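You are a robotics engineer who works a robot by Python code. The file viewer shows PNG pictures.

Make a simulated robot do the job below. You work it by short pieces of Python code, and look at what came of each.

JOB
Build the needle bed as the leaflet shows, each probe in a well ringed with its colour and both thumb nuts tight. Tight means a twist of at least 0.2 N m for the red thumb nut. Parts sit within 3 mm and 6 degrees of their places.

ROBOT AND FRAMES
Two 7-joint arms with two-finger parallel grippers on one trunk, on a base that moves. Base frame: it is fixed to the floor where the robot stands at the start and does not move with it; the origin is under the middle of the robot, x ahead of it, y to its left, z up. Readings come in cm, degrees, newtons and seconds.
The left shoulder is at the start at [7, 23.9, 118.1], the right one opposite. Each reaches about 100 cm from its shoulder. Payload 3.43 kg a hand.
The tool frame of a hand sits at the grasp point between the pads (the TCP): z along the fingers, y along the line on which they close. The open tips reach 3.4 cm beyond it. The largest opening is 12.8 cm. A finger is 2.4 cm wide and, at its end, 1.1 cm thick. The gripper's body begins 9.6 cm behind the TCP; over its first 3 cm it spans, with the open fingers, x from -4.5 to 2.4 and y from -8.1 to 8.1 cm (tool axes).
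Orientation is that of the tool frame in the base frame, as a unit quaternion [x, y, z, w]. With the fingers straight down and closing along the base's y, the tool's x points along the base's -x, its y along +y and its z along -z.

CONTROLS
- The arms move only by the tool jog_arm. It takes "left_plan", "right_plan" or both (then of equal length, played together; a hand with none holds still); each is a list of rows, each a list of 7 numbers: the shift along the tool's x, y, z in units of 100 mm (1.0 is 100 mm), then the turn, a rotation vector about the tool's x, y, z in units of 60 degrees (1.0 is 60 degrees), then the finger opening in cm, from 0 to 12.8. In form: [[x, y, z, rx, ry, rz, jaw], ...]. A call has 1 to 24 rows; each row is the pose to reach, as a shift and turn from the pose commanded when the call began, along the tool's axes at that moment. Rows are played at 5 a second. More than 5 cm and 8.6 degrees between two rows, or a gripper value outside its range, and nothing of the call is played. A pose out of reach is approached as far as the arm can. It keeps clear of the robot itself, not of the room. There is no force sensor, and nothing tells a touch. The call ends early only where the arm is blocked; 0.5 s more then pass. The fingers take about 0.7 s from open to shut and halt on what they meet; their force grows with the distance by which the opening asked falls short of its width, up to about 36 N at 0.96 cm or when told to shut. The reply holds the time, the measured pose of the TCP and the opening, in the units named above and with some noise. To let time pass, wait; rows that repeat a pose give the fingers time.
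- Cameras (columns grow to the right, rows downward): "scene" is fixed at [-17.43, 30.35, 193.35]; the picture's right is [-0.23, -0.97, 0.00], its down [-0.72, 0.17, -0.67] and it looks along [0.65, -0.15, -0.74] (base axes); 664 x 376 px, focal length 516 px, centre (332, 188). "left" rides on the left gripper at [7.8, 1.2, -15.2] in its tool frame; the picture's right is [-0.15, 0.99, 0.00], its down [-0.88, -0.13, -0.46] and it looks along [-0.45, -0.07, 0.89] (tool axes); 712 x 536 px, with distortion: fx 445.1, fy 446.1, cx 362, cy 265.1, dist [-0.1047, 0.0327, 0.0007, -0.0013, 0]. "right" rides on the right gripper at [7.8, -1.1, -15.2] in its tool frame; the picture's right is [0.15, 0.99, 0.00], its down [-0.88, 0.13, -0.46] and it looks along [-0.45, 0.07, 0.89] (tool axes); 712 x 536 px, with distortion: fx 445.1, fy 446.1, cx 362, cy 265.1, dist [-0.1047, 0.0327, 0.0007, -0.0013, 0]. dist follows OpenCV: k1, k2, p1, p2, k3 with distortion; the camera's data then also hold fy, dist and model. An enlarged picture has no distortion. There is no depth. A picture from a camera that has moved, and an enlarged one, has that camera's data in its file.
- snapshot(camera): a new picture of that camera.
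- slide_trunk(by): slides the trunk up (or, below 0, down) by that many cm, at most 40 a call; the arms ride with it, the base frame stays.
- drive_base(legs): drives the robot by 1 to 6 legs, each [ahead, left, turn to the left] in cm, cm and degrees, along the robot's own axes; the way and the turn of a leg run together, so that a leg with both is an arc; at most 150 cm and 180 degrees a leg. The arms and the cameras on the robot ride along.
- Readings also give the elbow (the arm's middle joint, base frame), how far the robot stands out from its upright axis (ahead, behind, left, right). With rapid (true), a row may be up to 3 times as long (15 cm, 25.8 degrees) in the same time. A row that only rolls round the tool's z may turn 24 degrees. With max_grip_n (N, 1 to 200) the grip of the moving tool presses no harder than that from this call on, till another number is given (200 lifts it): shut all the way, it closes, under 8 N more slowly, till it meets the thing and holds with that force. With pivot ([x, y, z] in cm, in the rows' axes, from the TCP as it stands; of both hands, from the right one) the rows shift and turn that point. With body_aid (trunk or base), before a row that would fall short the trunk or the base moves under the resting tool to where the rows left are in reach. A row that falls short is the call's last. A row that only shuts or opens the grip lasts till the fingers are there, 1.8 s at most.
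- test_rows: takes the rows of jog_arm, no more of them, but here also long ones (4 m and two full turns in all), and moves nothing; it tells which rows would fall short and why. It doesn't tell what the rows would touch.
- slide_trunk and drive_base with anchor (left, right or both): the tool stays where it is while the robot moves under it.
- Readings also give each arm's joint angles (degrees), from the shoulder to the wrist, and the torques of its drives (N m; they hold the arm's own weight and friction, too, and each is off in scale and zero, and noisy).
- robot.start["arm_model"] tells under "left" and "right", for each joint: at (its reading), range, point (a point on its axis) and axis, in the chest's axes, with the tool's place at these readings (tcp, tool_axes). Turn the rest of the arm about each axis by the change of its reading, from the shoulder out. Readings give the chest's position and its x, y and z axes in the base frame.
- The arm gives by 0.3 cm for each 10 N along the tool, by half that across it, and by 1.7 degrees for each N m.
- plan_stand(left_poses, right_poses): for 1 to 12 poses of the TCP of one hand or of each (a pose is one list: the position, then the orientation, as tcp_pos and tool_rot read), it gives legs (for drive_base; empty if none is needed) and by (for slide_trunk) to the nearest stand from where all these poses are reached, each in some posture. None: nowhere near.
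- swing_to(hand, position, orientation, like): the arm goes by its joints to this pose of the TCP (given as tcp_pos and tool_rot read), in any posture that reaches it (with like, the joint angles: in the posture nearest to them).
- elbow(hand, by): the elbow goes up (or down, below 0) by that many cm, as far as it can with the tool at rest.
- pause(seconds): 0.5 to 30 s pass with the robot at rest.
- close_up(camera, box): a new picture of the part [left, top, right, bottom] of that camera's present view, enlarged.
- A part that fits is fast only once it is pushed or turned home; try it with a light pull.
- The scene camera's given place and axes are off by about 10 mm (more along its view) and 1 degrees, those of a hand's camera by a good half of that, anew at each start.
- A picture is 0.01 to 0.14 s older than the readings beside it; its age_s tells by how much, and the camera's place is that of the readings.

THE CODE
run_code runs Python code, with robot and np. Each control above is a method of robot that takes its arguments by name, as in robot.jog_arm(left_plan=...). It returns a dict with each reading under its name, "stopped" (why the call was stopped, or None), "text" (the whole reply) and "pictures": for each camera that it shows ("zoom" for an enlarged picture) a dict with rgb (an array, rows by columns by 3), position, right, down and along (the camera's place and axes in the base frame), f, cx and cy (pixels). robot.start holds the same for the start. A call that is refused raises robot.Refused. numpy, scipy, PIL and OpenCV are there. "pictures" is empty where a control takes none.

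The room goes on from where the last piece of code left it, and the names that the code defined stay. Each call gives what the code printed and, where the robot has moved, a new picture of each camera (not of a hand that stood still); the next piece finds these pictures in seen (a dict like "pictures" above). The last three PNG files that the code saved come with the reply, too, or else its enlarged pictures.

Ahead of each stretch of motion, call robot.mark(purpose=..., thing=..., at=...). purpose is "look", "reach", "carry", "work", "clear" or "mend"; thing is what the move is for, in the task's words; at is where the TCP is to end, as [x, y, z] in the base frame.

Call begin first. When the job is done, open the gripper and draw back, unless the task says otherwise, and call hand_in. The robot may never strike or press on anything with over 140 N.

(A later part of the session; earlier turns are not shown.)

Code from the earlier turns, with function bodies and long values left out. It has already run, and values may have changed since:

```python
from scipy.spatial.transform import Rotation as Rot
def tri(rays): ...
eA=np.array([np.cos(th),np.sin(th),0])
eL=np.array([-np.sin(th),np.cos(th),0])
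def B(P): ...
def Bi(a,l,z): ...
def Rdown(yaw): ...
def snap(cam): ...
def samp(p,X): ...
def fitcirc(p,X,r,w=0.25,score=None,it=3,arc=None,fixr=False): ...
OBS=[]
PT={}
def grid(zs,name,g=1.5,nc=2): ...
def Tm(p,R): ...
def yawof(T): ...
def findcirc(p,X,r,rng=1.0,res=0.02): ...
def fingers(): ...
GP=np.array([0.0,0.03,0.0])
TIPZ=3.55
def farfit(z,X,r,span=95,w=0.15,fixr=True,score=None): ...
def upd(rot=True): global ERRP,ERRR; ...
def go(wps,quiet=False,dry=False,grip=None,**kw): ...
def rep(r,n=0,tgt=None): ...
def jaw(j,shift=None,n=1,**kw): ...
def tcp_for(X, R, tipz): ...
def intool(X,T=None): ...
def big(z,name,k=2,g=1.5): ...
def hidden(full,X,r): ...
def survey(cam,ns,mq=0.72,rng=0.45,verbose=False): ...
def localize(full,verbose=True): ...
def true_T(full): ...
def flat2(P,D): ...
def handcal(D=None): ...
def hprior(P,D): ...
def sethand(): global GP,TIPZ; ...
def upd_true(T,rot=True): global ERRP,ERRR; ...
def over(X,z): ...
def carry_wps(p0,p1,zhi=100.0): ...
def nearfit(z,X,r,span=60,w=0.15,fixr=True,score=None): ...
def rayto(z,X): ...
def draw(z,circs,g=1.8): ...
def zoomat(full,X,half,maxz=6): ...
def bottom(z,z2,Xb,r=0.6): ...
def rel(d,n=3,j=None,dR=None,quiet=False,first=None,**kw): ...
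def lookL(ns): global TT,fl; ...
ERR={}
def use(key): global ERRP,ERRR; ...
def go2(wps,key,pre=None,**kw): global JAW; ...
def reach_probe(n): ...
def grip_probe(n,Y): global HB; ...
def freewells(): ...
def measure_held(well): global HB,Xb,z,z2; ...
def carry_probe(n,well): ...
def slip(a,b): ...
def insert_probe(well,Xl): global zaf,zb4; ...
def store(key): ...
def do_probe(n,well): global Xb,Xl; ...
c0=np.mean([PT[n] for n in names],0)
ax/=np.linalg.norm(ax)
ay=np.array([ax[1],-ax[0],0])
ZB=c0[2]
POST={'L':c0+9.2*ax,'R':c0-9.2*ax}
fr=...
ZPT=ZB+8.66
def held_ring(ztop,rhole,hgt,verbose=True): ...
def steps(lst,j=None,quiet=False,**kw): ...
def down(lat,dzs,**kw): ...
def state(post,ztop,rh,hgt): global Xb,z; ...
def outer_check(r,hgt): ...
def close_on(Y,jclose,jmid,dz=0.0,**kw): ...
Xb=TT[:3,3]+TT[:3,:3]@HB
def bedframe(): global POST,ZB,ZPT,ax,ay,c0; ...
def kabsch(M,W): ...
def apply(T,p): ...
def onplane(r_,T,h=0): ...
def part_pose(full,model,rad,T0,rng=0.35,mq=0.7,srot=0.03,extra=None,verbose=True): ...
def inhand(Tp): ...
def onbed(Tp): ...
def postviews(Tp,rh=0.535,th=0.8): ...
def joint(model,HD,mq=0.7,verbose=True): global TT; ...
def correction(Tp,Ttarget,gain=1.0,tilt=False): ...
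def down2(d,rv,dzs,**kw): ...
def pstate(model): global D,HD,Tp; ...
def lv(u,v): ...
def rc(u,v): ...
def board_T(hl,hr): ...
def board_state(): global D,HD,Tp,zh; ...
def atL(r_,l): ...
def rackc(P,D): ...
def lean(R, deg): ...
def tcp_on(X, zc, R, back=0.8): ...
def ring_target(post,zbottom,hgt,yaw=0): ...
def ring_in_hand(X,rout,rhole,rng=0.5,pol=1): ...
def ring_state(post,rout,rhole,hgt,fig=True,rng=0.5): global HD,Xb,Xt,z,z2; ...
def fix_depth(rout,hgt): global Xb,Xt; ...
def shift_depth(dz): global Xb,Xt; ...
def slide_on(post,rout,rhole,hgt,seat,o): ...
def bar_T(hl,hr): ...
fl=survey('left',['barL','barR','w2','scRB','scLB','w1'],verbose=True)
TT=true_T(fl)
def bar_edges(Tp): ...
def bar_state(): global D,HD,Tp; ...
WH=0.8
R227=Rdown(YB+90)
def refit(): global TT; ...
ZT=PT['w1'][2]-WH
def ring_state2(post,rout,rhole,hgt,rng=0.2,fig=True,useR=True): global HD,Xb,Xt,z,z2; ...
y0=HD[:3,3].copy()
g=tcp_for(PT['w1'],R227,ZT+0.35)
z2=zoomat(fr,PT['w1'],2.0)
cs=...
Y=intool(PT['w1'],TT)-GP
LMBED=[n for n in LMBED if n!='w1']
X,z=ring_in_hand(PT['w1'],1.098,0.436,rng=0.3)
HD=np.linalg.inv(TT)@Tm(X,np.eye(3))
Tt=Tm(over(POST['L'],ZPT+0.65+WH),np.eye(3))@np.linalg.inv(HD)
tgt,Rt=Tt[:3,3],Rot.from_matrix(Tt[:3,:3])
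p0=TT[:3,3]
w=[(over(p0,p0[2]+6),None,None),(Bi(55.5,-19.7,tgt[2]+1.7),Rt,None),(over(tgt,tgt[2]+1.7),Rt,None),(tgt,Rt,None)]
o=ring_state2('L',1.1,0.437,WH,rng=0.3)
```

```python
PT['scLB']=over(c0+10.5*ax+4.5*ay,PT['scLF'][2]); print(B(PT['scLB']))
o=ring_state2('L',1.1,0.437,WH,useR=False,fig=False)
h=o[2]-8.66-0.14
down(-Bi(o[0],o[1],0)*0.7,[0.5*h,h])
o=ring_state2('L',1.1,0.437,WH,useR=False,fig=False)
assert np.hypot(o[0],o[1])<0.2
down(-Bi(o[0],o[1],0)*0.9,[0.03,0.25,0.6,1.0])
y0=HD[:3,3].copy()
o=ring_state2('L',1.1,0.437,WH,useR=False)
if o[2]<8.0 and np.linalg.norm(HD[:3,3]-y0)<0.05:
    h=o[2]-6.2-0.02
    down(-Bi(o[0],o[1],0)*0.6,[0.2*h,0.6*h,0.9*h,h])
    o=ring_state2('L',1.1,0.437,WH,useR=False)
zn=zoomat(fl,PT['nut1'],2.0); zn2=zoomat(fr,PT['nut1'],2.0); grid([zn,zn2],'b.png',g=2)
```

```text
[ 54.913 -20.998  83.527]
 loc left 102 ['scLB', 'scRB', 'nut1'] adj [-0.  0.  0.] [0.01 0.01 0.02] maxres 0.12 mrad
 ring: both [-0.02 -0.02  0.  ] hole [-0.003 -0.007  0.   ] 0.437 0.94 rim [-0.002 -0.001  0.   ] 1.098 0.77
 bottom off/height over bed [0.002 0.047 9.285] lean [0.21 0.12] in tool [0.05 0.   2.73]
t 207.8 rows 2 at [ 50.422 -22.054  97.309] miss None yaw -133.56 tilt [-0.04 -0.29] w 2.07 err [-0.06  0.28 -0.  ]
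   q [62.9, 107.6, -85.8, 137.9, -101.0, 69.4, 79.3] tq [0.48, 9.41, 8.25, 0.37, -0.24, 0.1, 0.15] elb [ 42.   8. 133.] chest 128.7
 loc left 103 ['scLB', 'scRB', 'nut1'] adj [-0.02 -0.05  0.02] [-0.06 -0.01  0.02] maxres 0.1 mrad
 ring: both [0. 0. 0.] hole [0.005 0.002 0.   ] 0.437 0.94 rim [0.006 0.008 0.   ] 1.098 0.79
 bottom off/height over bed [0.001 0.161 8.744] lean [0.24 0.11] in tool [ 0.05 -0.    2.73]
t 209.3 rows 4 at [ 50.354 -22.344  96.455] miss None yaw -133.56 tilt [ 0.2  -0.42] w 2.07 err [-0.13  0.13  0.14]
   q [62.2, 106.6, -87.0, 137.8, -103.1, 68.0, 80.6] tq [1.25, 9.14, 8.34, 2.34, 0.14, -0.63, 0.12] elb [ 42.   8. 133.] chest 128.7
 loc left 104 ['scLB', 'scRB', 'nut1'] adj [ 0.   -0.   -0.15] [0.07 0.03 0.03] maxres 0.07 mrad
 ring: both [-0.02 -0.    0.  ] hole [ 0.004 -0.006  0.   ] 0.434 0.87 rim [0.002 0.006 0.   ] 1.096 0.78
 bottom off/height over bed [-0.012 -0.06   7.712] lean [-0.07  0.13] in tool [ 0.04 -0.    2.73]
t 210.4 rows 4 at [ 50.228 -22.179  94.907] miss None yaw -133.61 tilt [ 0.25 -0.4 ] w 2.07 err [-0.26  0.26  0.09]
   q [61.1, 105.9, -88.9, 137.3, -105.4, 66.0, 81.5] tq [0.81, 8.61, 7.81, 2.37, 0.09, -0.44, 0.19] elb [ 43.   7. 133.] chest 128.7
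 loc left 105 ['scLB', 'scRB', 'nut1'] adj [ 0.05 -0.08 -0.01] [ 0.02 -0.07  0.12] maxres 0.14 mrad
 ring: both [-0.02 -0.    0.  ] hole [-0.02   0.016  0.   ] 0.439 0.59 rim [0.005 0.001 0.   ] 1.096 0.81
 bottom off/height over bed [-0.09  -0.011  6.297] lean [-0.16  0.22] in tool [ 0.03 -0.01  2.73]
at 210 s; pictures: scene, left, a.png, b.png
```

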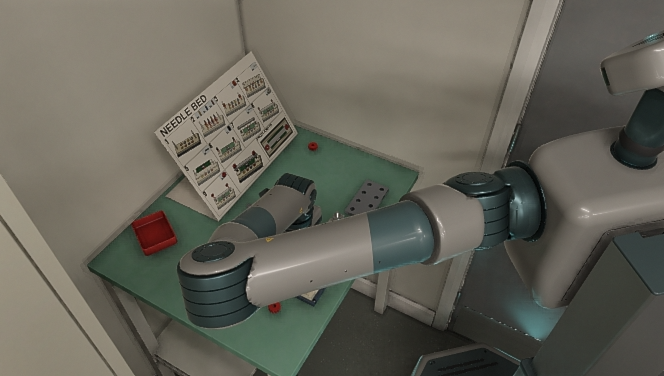

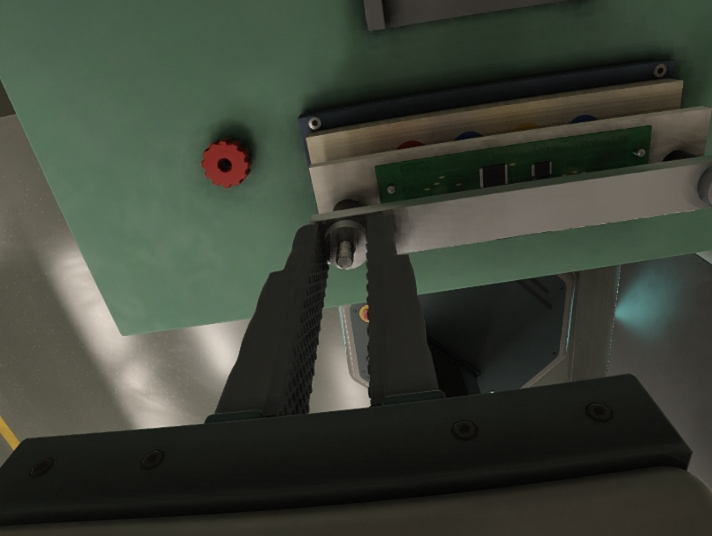

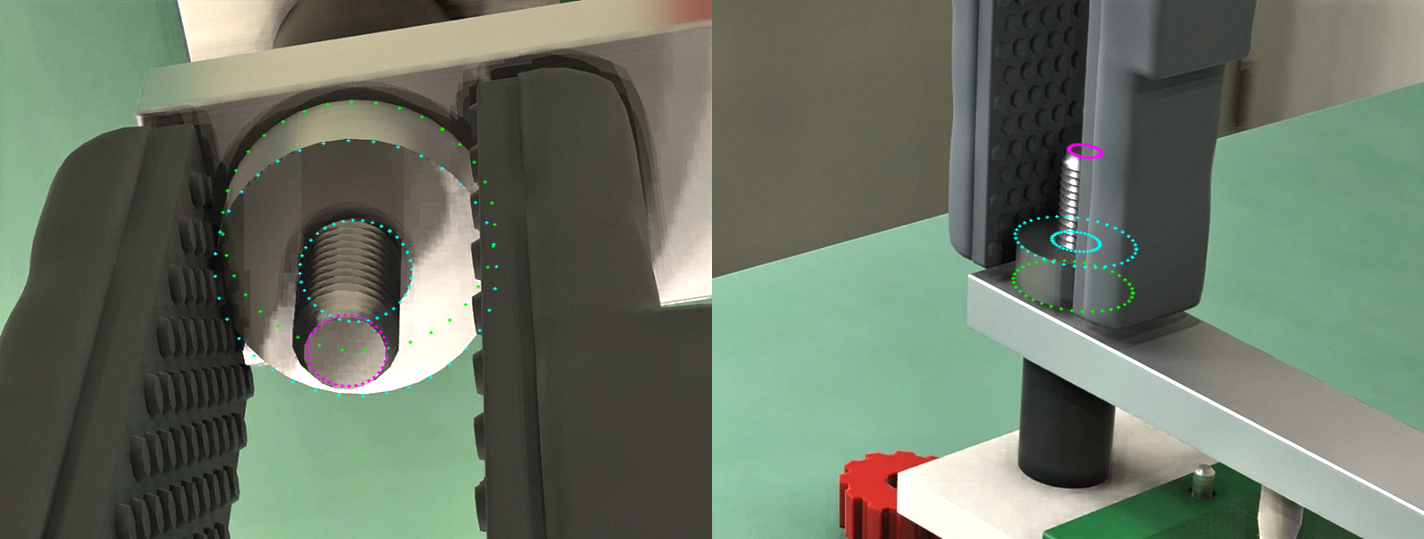

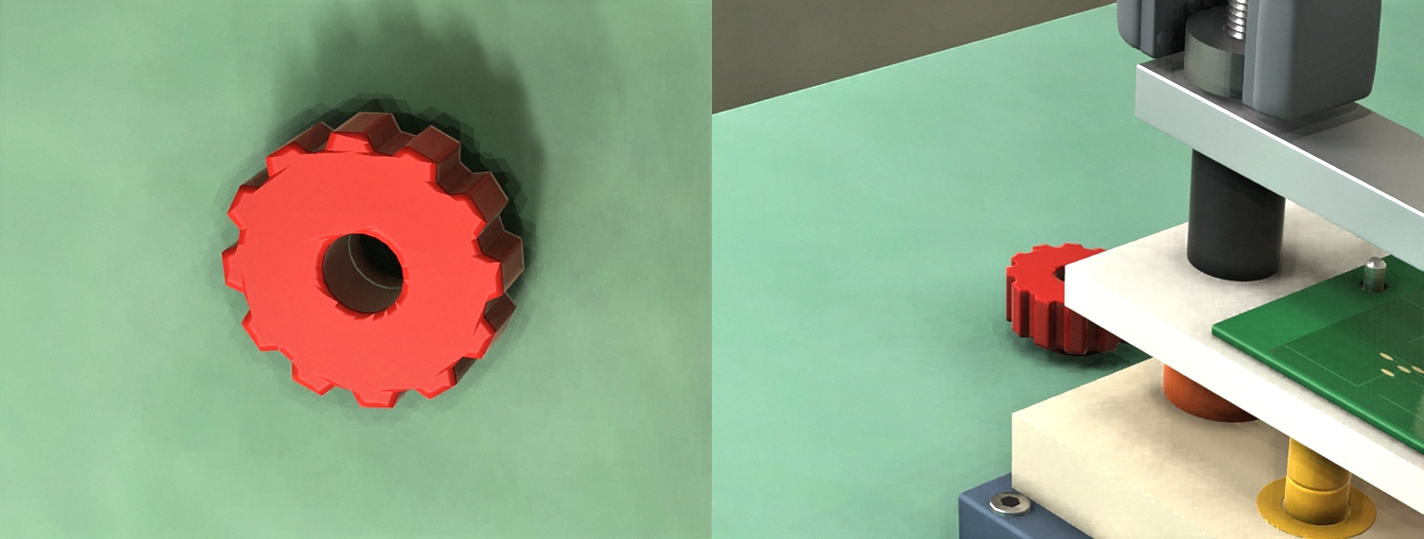

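```python
def knurl(z,X):
    an=np.radians(np.arange(0,360,1.0)); I=np.mean([samp(z,np.asarray(X)+r*np.c_[np.cos(an),np.sin(an),0*an]) for r in (1.40,1.43,1.46)],0)
    s=I[:,0]-I[:,1]; c=(s*np.exp(12j*an)).sum(); return (np.degrees(np.angle(c))/12)%30,abs(c)/abs(s-s.mean()).sum()   # base-frame angle of a tooth
ph,qq=knurl(zn,PT['nut1']); print('tooth at',ph,qq)
X,r_,q=farfit(zn,PT['nut1'],1.5,fixr=False,w=0.2); print(r_,q)
def grip_yaw(ph,near):   # closing line (base angle yaw+90) half-way between two teeth
    return near+((ph+15-90-near+15)%30-15)
YN=grip_yaw(ph,300); print('yaw',YN)
RN=Rdown(YN); NH=1.5
store('bed2')
p0=TT[:3,3]; g=tcp_for(PT['nut1'],RN,ZT+0.35)
robot.mark(purpose='clear',thing='washer on the left post',at=over(p0,98.5).tolist())
jaw(3.4)
robot.mark(purpose='reach',thing='red thumb nut',at=g.tolist())
ERR['n1']=(Bi(-0.08,0.05,0.03),ERR['bed2'][1])
w=[(over(p0,99.0),None,3.4),(over(g,98.3),Rdown(227.4+(YN-227.4)*0.45),4.4),(over(g,g[2]+3),RN,4.4),(g,RN,4.4)]
seq=go2(w,'n1',v=[2.2,3,3,1.6],w=8.3,ease=2.0,rad=[1.2,2.5,1.5],dry=True)
print(np.array([np.r_[B(apply(T,[0,0,3.4])),yawof(T)] for T,j in seq]))
```

```text
tooth at 5.836459103026787 0.6893784089506981
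1.4857723535018472 0.625
yaw 290.83645910302675
t 211.3 rows 1 at [ 50.29  -22.484  94.832] miss None yaw -133.44 tilt [ 0.15 -0.41] w 3.37 err [-0.2  -0.04  0.01]
   q [61.1, 105.7, -88.9, 137.2, -105.4, 65.9, 81.5] tq [0.76, 10.95, 7.58, 0.24, -0.1, 0.03, 0.11] elb [ 43.   8. 133.] chest 128.7
14 rows every row is in reach
[[  50.49   -22.461   91.939 -133.383]
 [  50.49   -22.461   93.501 -133.383]
 [  50.664  -22.018   95.329 -132.256]
 [  51.399  -20.139   95.329 -124.4  ]
 [  52.193  -18.109   95.151 -116.544]
 [  52.931  -16.221   94.832 -108.688]
 [  53.352  -15.142   93.732 -100.832]
 [  53.445  -14.906   91.822  -92.976]
 [  53.445  -14.906   89.678  -85.119]
 [  53.445  -14.906   87.533  -77.262]
 [  53.445  -14.906   85.389  -69.406]
 [  53.445  -14.906   83.863  -69.255]
 [  53.445  -14.906   82.727  -69.255]
 [  53.445  -14.906   82.348  -69.255]]
at 211 s; pictures: scene, left
```

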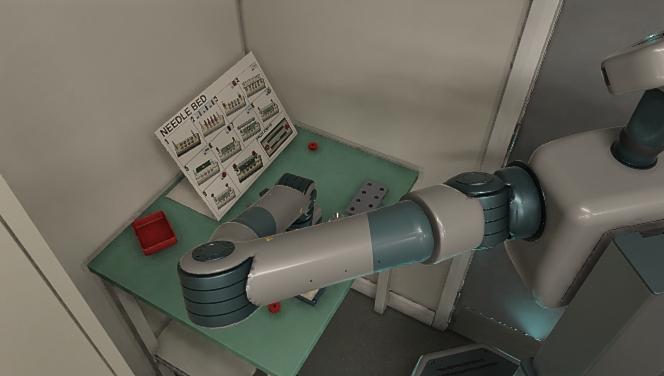

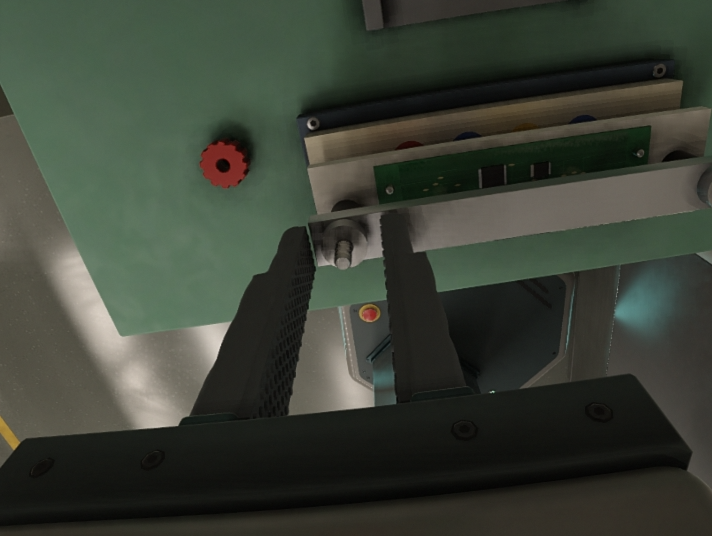

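```python
go2(w,'n1',v=[2.2,3,3,1.6],w=8.3,ease=2.0,rad=[1.2,2.5,1.5])
lookL(['nut1','scLB','scLF']); store('n1'); print(intool(PT['nut1'],TT)-GP)
z=zoomat(fl,PT['nut1'],2.4); z2=zoomat(fr,over(POST['L'],ZB+7),2.0)
grid([z,draw(z2,[(over(POST['L'],ZB+7.0),1.1,(0,255,0))],1)],'a.png',g=1.8)
```

```text
t 214.5 rows 14 at [ 53.268 -14.882  85.846] miss [-0.108 -0.026  0.067] yaw -69.48 tilt [-0.36 -0.15] w 4.38 err [-0.19  0.02  0.1 ]
   q [62.7, 105.7, -107.1, 123.4, -110.4, 50.2, 134.6] tq [0.01, 9.83, 7.04, 1.18, -0.18, 0.15, 0.12] elb [ 42.   8. 132.] chest 128.78
 loc left 106 ['nut1'] adj [ 0.01 -0.02  0.  ] [-0.   -0.02  0.01] maxres 0.01 mrad
[0.094 0.071 2.301]
at 214 s; pictures: scene, left, a.png
```

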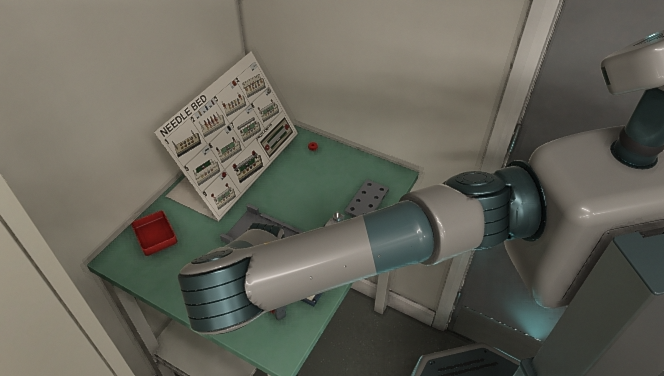

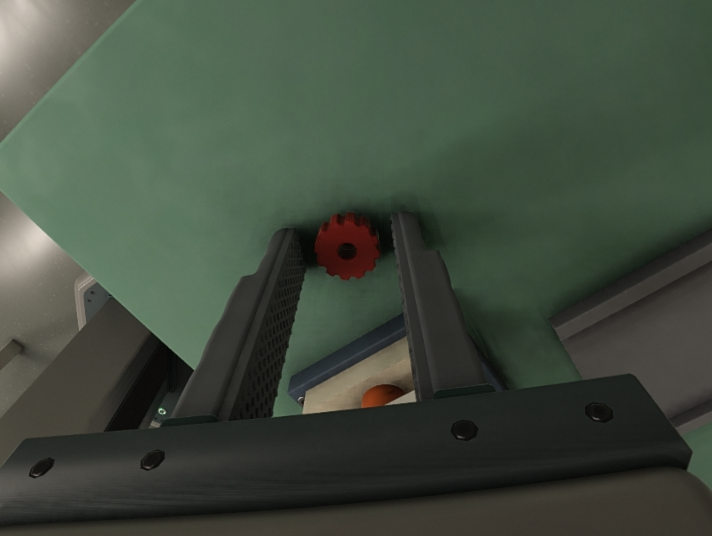

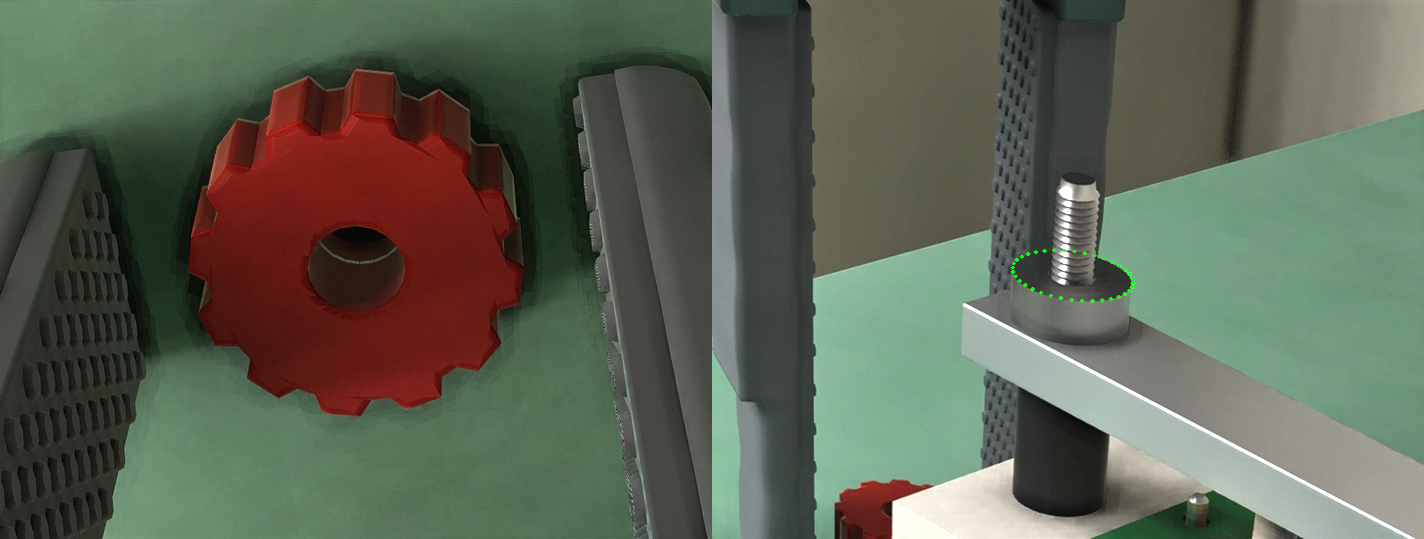

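```python
import inspect
print({k:(B(v[0]).round(2),np.degrees(v[1].as_rotvec()).round(2)) for k,v in ERR.items()})
pl=snap('left'); pr=snap('right'); ps=snap('scene')
grid([pl,pr],'a.png',g=1.3); big(ps,'b.png',k=2,g=1.2)
```

```text
{'rack': (array([-0.04,  0.1 ,  0.1 ]), array([-0.08, -0.23, -0.06])), 'bed': (array([-0.06,  0.06,  0.1 ]), array([-0.05, -0.21, -0.2 ])), 'left': (array([-0.01,  0.05,  0.05]), array([-0.01, -0.15, -0.11])), 'far': (array([0.21, 0.12, 0.16]), array([ 0.01, -0.35, -0.03])), 'back': (array([-0.  , -0.02,  0.09]), array([ 0.  , -0.1 , -0.07])), 'bed2': (array([-0.15,  0.09,  0.09]), array([ 0.13, -0.14,  0.09])), 'left2': (array([-0.1 , -0.1 , -0.17]), array([ 0.15, -0.27, -0.12])), 'n1': (array([-0.17,  0.  ,  0.1 ]), array([-0.24, -0.02, -0.22]))}
at 214 s; pictures: a.png, b.png
```

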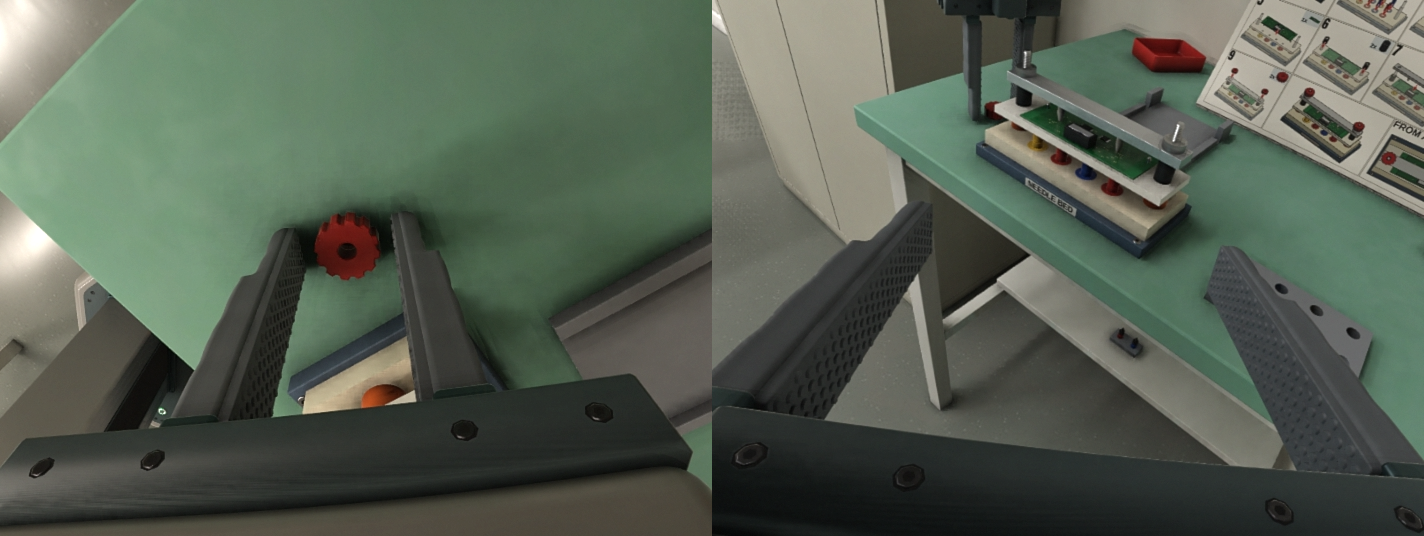

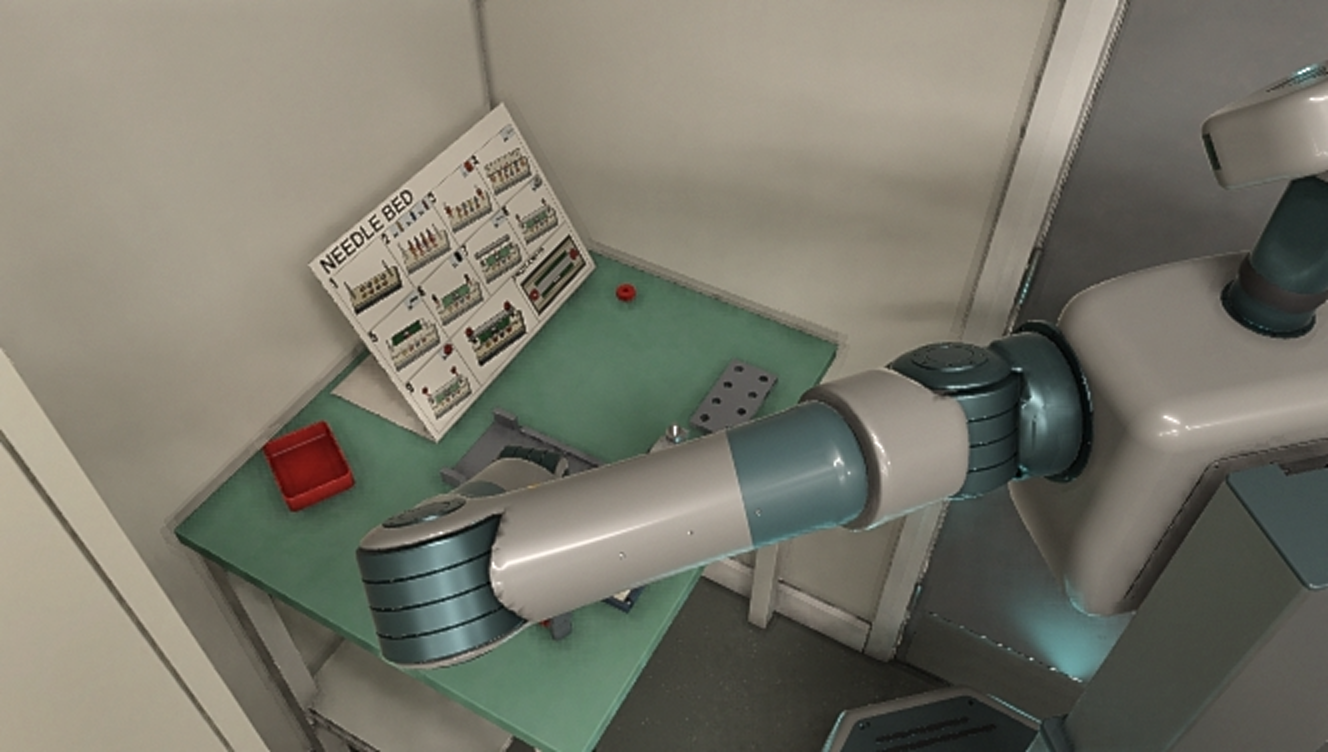

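```python
lookL(['nut1'] if False else LMBED)
Y=intool(PT['nut1'],TT)-GP; print(Y, B(TT[:3,3]))
robot.mark(purpose='reach',thing='red thumb nut',at=[float(x) for x in TT[:3,3]-[0,0,0.15]])
r=close_on(Y,1.8,3.4,0.15,max_grip_n=200)
LMBED=[n for n in LMBED if n!='nut1']
lookL(LMBED)
Xt,z=ring_in_hand(PT['nut1'],1.4,0.435,rng=0.25)
print(B(Xt),intool(Xt,TT)-GP)
z2=zoomat(fr,PT['nut1'],3)
grid([draw(z,[(Xt,0.435,(0,255,255)),(Xt,1.5,(0,255,255))],1.5),z2],'a.png',g=1.3)
```

```text
loc left 107 ['nut1'] adj [ 0.01 -0.02  0.  ] [-0.   -0.02  0.01] maxres 0.01 mrad
[0.094 0.071 2.301] [ 53.285 -14.902  85.848]
t 215.1 rows 2 at [ 53.454 -14.971  85.743] miss None yaw -69.54 tilt [-0.38 -0.02] w 2.83 err [-0.11 -0.12  0.15]
   q [62.7, 105.4, -106.9, 122.8, -109.9, 50.2, 134.2] tq [-0.17, 9.69, 7.86, 0.85, -0.3, -0.03, 0.05] elb [ 43.   8. 132.] chest 128.79
 loc left 108 [] adj [0. 0. 0.] [0. 0. 0.] maxres None mrad
 ring: both [ 0.08 -0.04  0.  ] hole [ 0.103 -0.032  0.   ] 0.429 0.96 rim [ 0.007 -0.085  0.   ] 1.414 0.56
[ 53.444 -14.926  83.546] [ 0.056 -0.028  2.197]
at 215 s; pictures: scene, left, a.png
```

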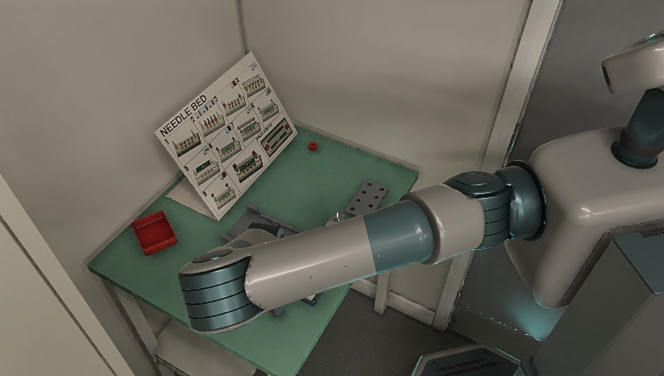

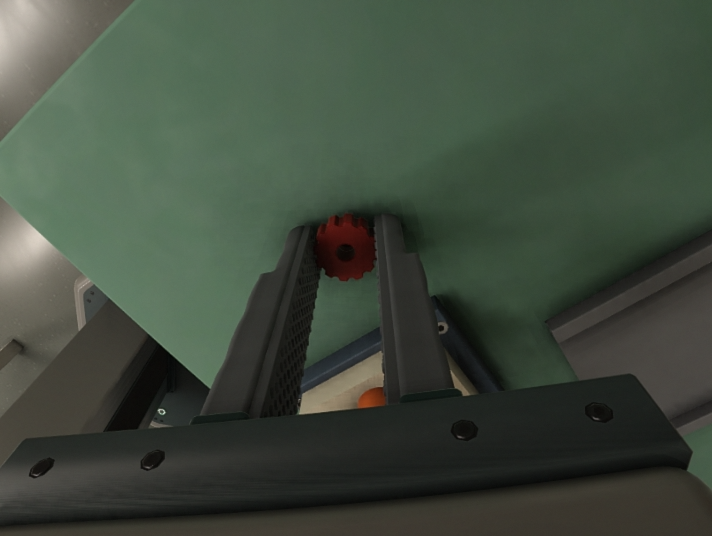

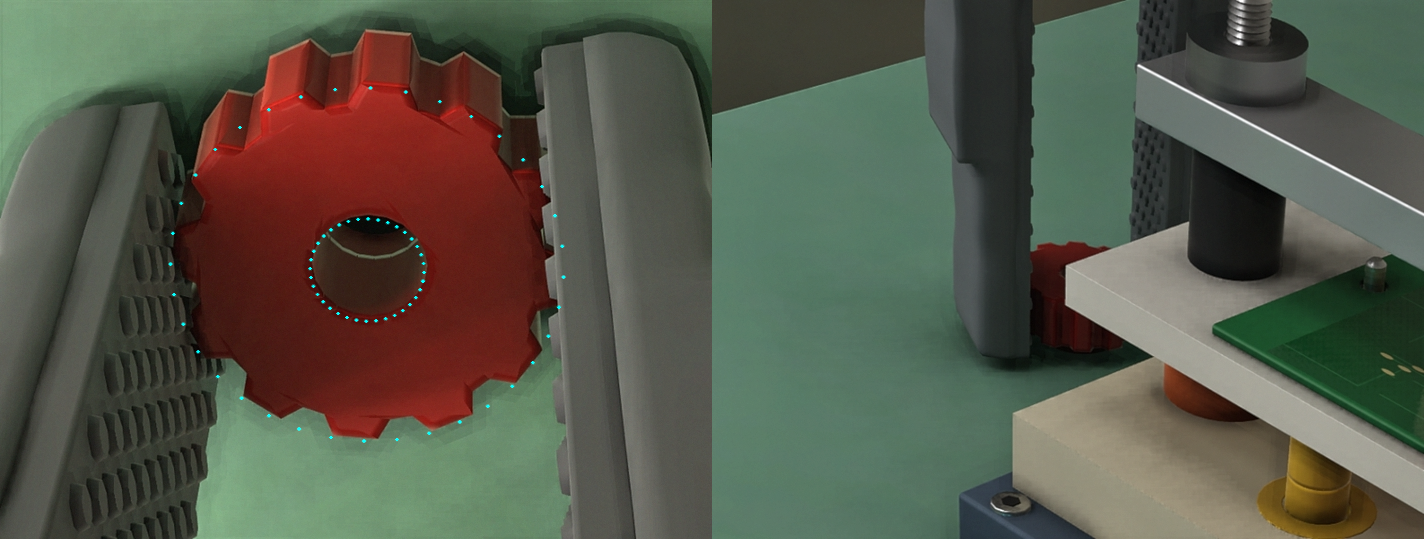

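```python
Xh,rh,qh=fitcirc(z,Xt,0.435,w=0.08); print(B(Xh),rh,qh)
HD=np.linalg.inv(TT)@Tm(Xh,np.eye(3)); print(HD[:3,3]-GP)
store('n1')
def nut_tcp(post,R,zbot):
    # TCP pose that puts the held nut's bottom centre on the post axis at height zbot
    pb=HD[:3,3]+np.array([0,0,NH])
    return over(POST[post],zbot)-R.apply(pb)
R1=Rdown(308)
tgt=nut_tcp('L',R1,ZPT+0.7); print(B(tgt))
wps=[(over(TT[:3,3],tgt[2]+1.0),Rdown(300),None),(tgt,R1,None)]
seq=go2(wps,'n1',v=[2.6,1.8],w=8,ease=2,rad=3.5,dry=True)
for T,j in seq: print(B(T[:3,3]).round(2),round(yawof(T),1))
robot.mark(purpose='carry',thing='red thumb nut',at=[float(x) for x in nut_tcp('L',R1,ZPT-0.2)])
r=go2(wps,'n1',v=[2.6,1.8],w=8,ease=2,rad=3.5)
print(r["left joints allow a turn about the tool's z of"])
o=ring_state2('L',1.4,0.435,NH,rng=0.2)
```

```text
[ 53.483 -14.906  83.546] 0.4287770544172696 0.9555555555555556
[ 0.092 -0.002  2.196]
[ 50.394 -22.381  98.115]
11 rows every row is in reach
[ 53.56 -14.86  86.24] -68.8
[ 53.56 -14.86  88.18] -67.4
[ 53.56 -14.86  90.77] -65.6
[ 53.56 -14.86  93.35] -63.7
[ 53.55 -14.87  95.93] -61.9
[ 53.17 -15.81  98.12] -59.4
[ 52.54 -17.38  98.59] -57.1
[ 51.87 -19.03  98.42] -55.3
[ 51.2  -20.68  98.21] -53.5
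[ 50.7  -21.91  98.05] -52.2
[ 50.53 -22.33  97.99] -51.7
t 217.8 rows 11 at [ 50.512 -22.39   98.004] miss [ 0.118 -0.009 -0.112] yaw -52.02 tilt [0.27 0.11] w 2.83 err [-0.02 -0.06  0.01]
   q [68.3, 107.2, -89.0, 138.3, -101.2, 72.2, 161.1] tq [-0.03, 7.4, 8.75, 0.56, -0.07, 0.2, 0.07] elb [ 42.   9. 132.] chest 128.96
[330.0, -10.0]
 loc left 109 ['scLF', 'scLB', 'scRF', 'scRB'] adj [-0.01  0.03 -0.01] [-0.04 -0.03 -0.03] maxres 0.17 mrad
 ring: both [-0.04 -0.    0.  ] hole [-0.005 -0.008  0.   ] 0.435 0.91 rim [-0.074 -0.055  0.   ] 1.425 0.57
 stereo [0.015 0.045 0.094] gap 0.008 r 0.437 q 0.73
 bottom off/height over bed [0.104 0.037 9.344] lean [-0.63 -0.2 ] in tool [ 0.11 -0.03  2.1 ]
at 218 s; pictures: scene, left, a.png
```

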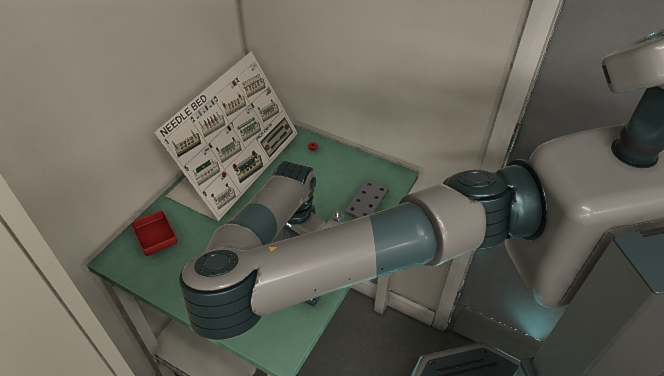

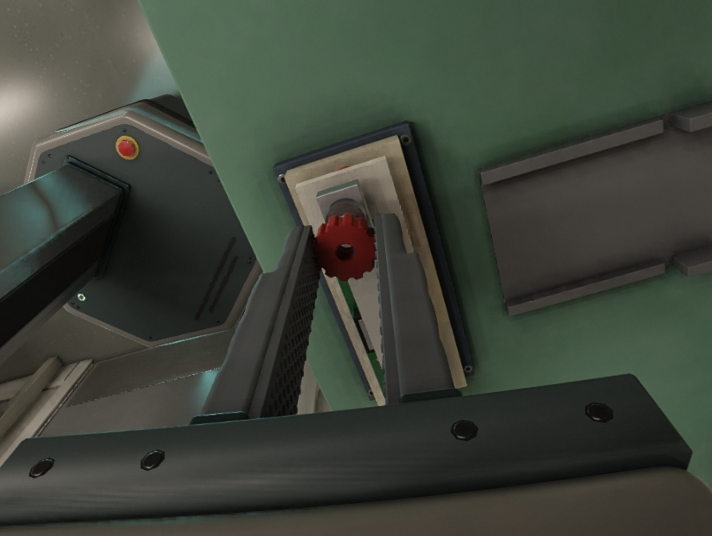

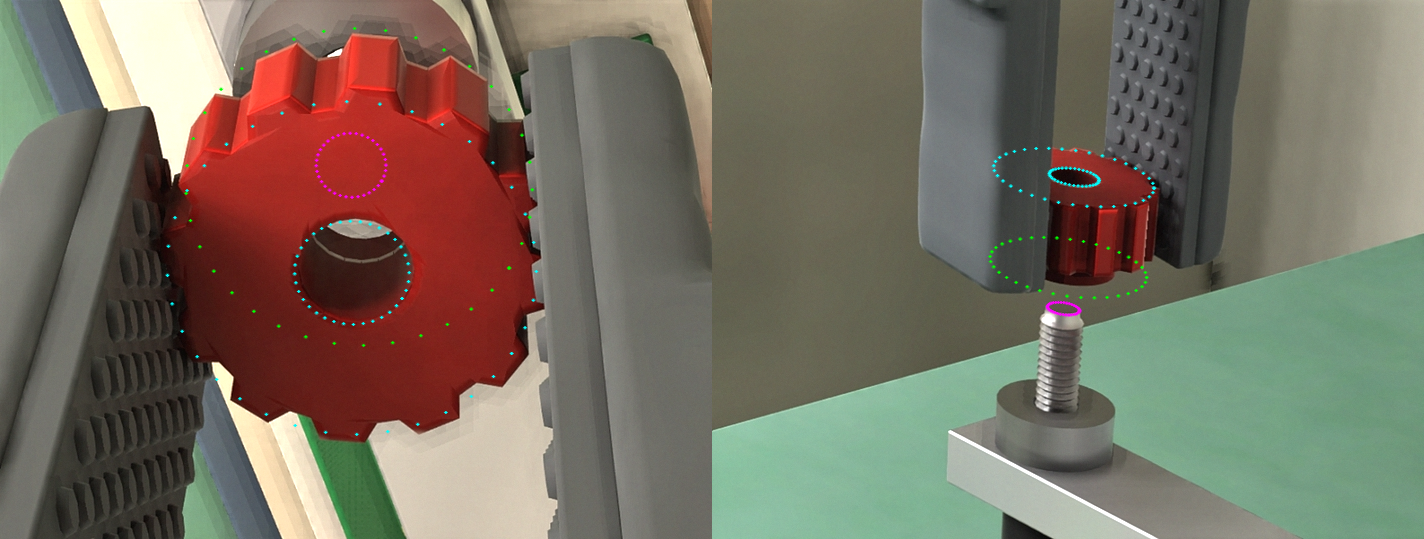

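```python
store('p1')
lat=-(0.10*eA+0.025*eL)
r=down(lat,[0.35,0.55])
o=ring_state2('L',1.4,0.435,NH,rng=0.1,fig=False)
z3=zoomat(fr,over(POST['L'],ZPT+0.3),1.5)
cs=[(Xb,0.435,(0,255,0)),(Xt,0.435,(0,255,255)),(over(POST['L'],ZPT),0.29,(255,0,255))]
grid([draw(z,cs,2),draw(z3,cs,2)],'a.png',g=1)
```

```text
t 218.5 rows 2 at [ 50.429 -22.241  97.527] miss None yaw -51.95 tilt [0.27 0.09] w 2.83 err [-0.    0.11  0.08]
   q [68.0, 107.1, -89.6, 138.3, -102.0, 71.5, 161.4] tq [0.86, 7.39, 8.24, 1.66, -0.22, 0.12, 0.12] elb [ 42.   9. 132.] chest 128.96
 loc left 110 ['scLF', 'scLB', 'scRF', 'scRB'] adj [-0.03 -0.05  0.04] [-0.03  0.   -0.08] maxres 0.2 mrad
 ring: both [-0.02 -0.02  0.  ] hole [0.037 0.01  0.   ] 0.431 0.8 rim [-0.051 -0.061  0.   ] 1.424 0.56
 stereo [0.004 0.009 0.019] gap 0.0 r 0.437 q 0.71
 bottom off/height over bed [-0.019  0.105  8.933] lean [-0.61 -0.2 ] in tool [ 0.1  -0.04  2.08]
at 219 s; pictures: scene, left, a.png
```

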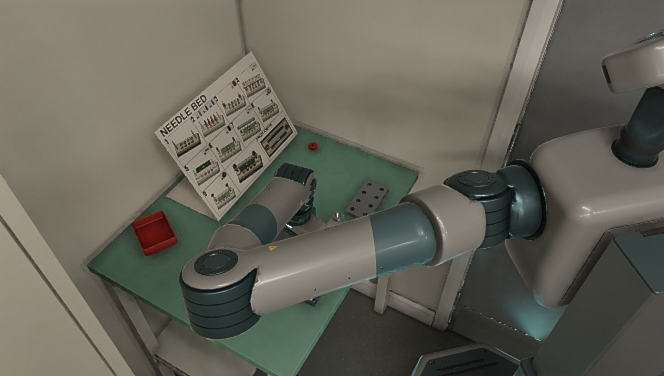

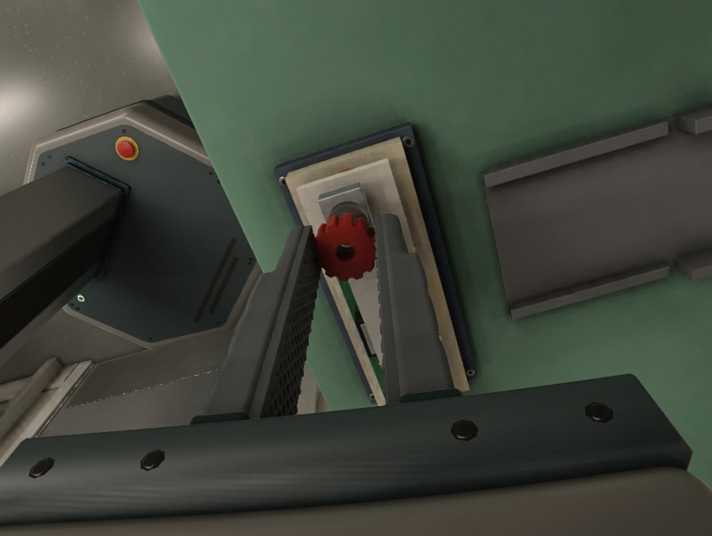

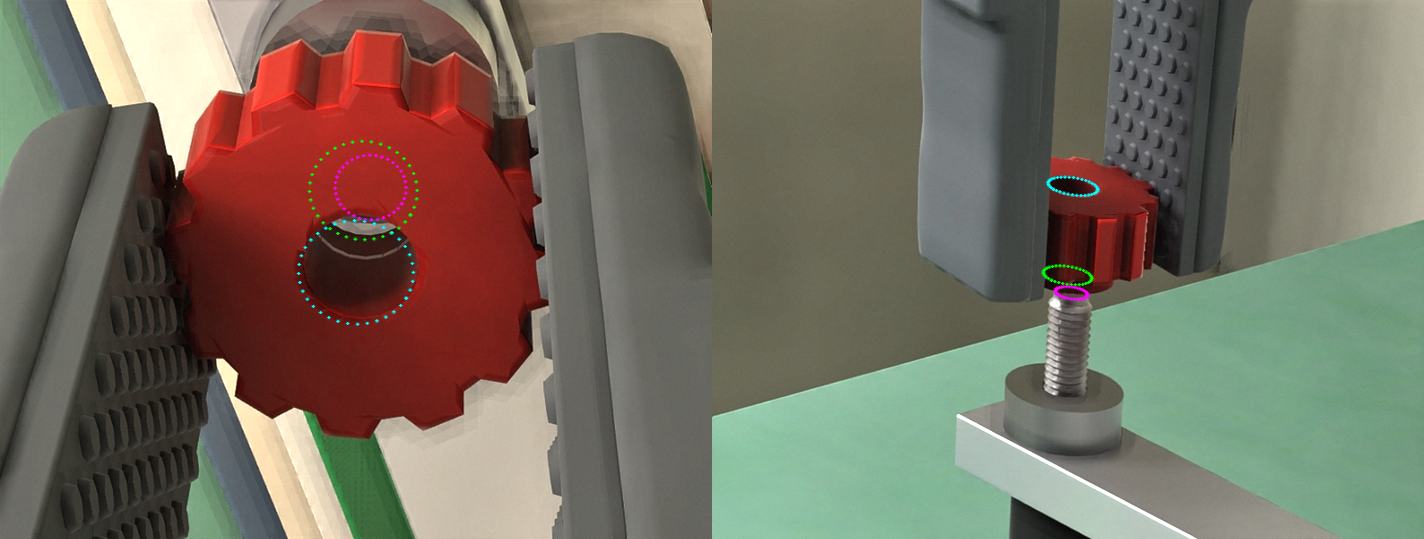

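```python
def nut_state(post,fig=True,name='a.png',look=True,half=1.8):
    global Xt,Xb,z,z2
    if look: lookL(LMBED)
    Xp=(TT@HD)[:3,3]; z=zoomat(fl,Xp,1.8)
    X1=findcirc(z,Xp,0.435,0.2); Xt,r1,q1=fitcirc(z,X1,0.435,w=0.07)
    z2=zoomat(fr,Xt-[0,0,0.9],half)
    Xr,r_,q=fitcirc(z2,Xt,0.435,w=0.22); Xr,r_,q=fitcirc(z2,Xr,0.435,w=0.1)
    X3,e=tri([rayto(z,Xt),rayto(z2,Xr)])
    print(' hole L',B(Xt-Xp).round(3),round(r1,3),round(q1,2),'| stereo',B(X3-Xt).round(3),'gap',round(2*e[0],3),'r',round(r_,3),'q',round(q,2))
    Xb=Xt+NH*TT[:3,2]
    o=B(Xb-over(POST[post],ZB)); print(' bottom off/height',o.round(3),'in tool',(intool(Xt,TT)-GP).round(3),'stereo in tool',(intool(X3,TT)-GP).round(3))
    cs=[(Xb,0.435,(0,255,0)),(Xt,0.435,(0,255,255)),(over(POST[post],ZPT),0.29,(255,0,255))]
    if fig: grid([draw(z,cs,2),draw(z2,cs,2)],name,g=1)
    return o,X3
o,X3=nut_state('L')
# where is the post in the right camera?
z3=zoomat(fr,over(POST['L'],ZPT-0.3),1.2); big(z3,'b.png',k=1.5,g=1.8)
Xw,rw,qw=fitcirc(z3,over(POST['L'],ZB+7.0),1.0,w=0.2,arc=(90,270)); print(B(Xw),rw,qw, B(POST['L']))
```

```text
loc left 111 ['scLF', 'scLB', 'scRF', 'scRB'] adj [-0.03 -0.05  0.05] [-0.02  0.01 -0.07] maxres 0.18 mrad
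 hole L [0.051 0.034 0.   ] 0.429 0.87 | stereo [-0.008 -0.005 -0.022] gap 0.012 r 0.436 q 0.76
 bottom off/height [0.022 0.136 8.94 ] in tool [0.138 0.009 2.083] stereo in tool [0.131 0.002 2.105]
[ 50.362 -22.336  92.059] 1.0969367010725466 0.9166666666666666 [ 50.416 -22.305  85.059]
at 219 s; pictures: a.png, b.png
```

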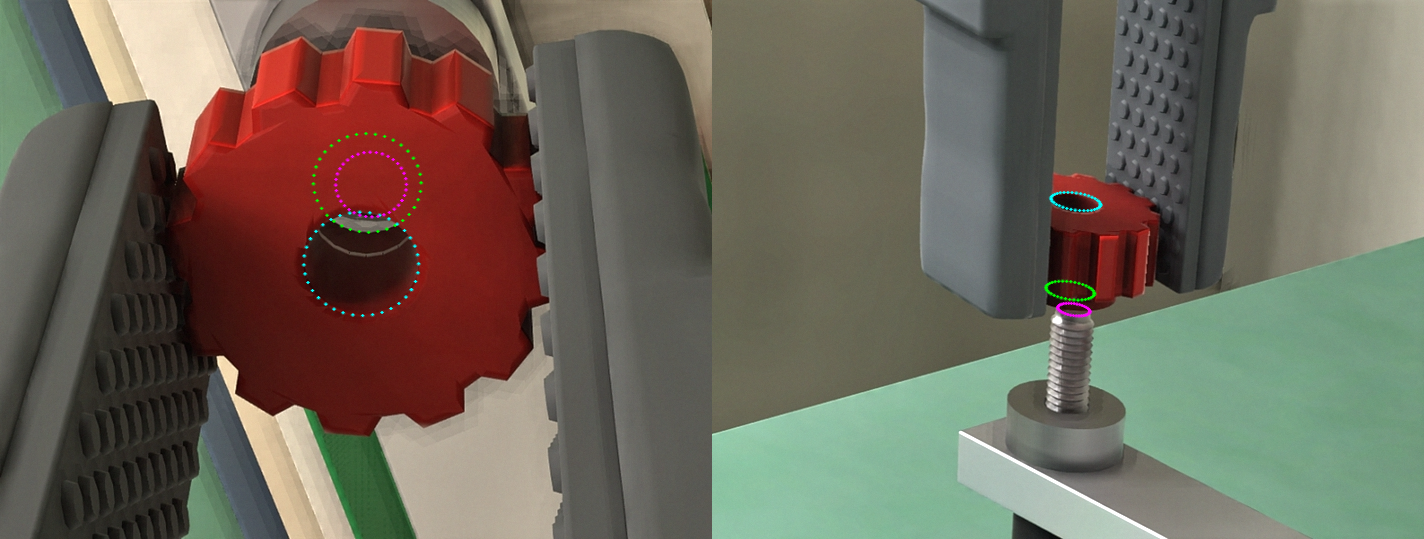

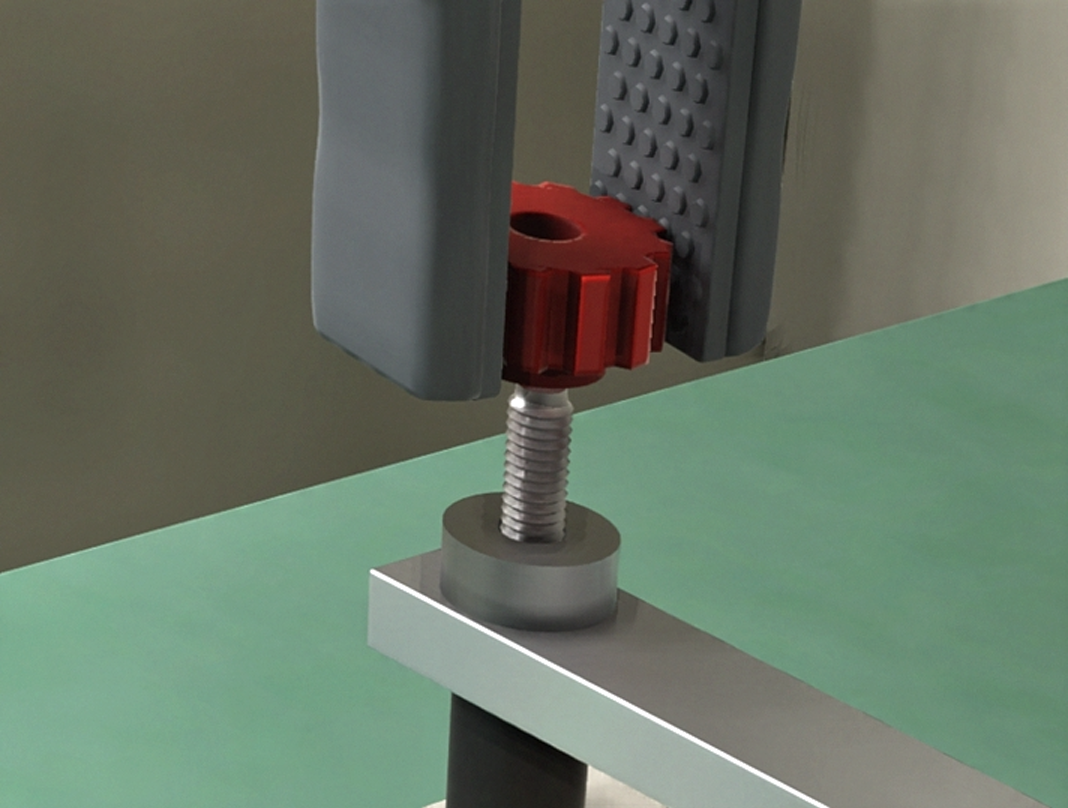

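```python
HD[:3,3]=intool((X3+Xt)/2,TT)
lat=-(0.02*eA+0.13*eL)
r=down(lat,[0.15,0.38,0.60])
o,X3=nut_state('L')
```

```text
t 219.6 rows 3 at [ 50.274 -22.6    96.861] miss None yaw -51.95 tilt [0.14 0.02] w 2.83 err [-0.14 -0.12  0.02]
   q [67.5, 106.4, -90.5, 138.1, -103.1, 70.6, 162.2] tq [0.33, 6.79, 8.4, 0.92, -0.25, -0.07, 0.09] elb [ 42.   8. 133.] chest 128.96
 loc left 112 ['scLF', 'scLB', 'scRB'] adj [0.05 0.09 0.03] [ 0.17 -0.01 -0.03] maxres 0.3 mrad
 hole L [-0.001  0.     0.   ] 0.43 0.93 | stereo [-0.007 -0.007 -0.022] gap 0.009 r 0.431 q 0.69
 bottom off/height [-0.009 -0.046  8.216] in tool [0.135 0.005 2.094] stereo in tool [ 0.127 -0.001  2.116]
at 220 s; pictures: scene, left, a.png
```

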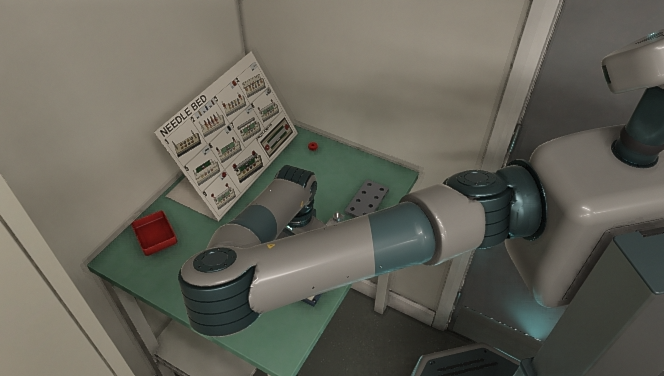

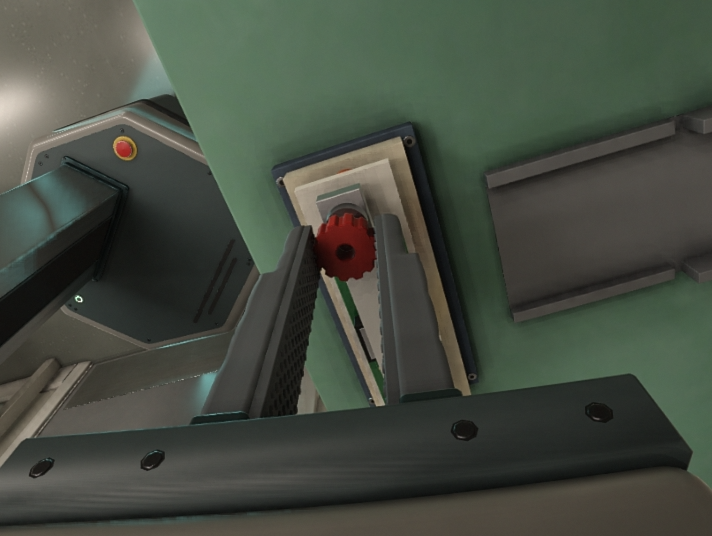

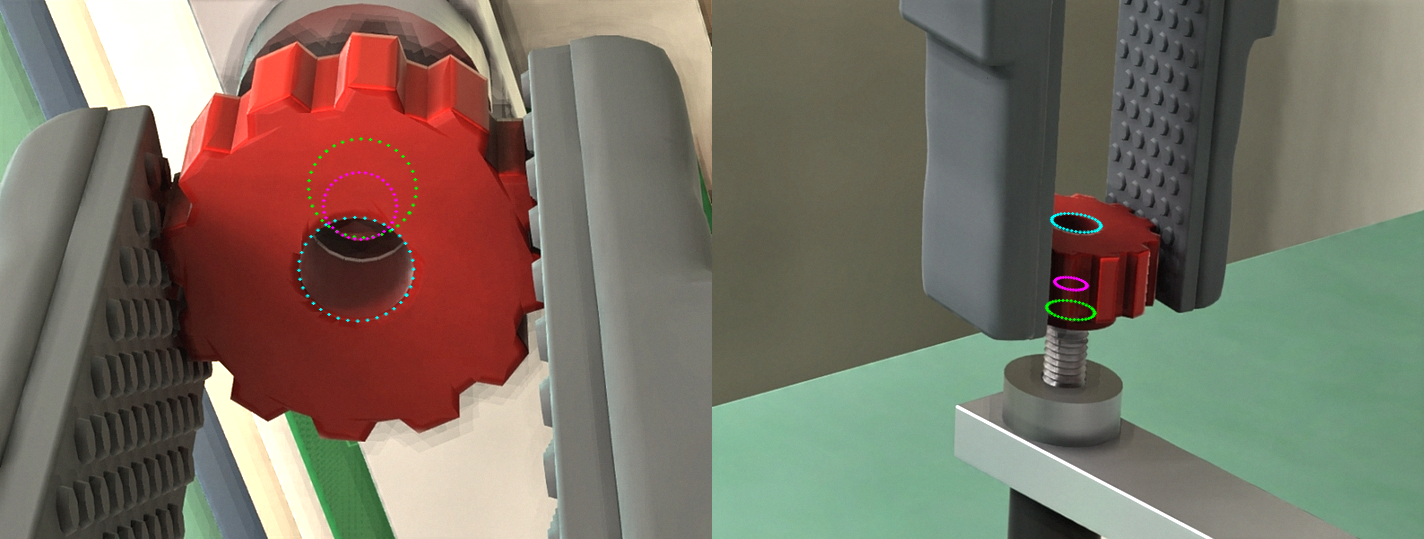

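```python
HD[:3,3]=intool((X3+Xt)/2,TT)
r=down(0.04*eL+0.02*eA,[0.18,0.36])
o,X3=nut_state('L')
```

```text
t 220.6 rows 2 at [ 50.429 -22.454  96.541] miss None yaw -51.92 tilt [0.35 0.19] w 2.83 err [-0.   -0.01  0.06]
   q [67.1, 106.2, -91.0, 138.1, -103.9, 70.0, 162.6] tq [0.06, 7.21, 8.19, 2.1, 0.02, 0.08, 0.21] elb [ 42.   8. 132.] chest 128.96
 loc left 113 ['scLF', 'scLB', 'scRB'] adj [-0.07 -0.   -0.07] [-0.05 -0.01 -0.09] maxres 0.25 mrad
 hole L [ 0.003 -0.003  0.   ] 0.43 0.88 | stereo [-0.01   0.001 -0.016] gap 0.021 r 0.432 q 0.79
 bottom off/height [-0.024 -0.038  7.809] in tool [0.129 0.006 2.105] stereo in tool [ 0.128 -0.004  2.121]
at 221 s; pictures: scene, left, a.png
```

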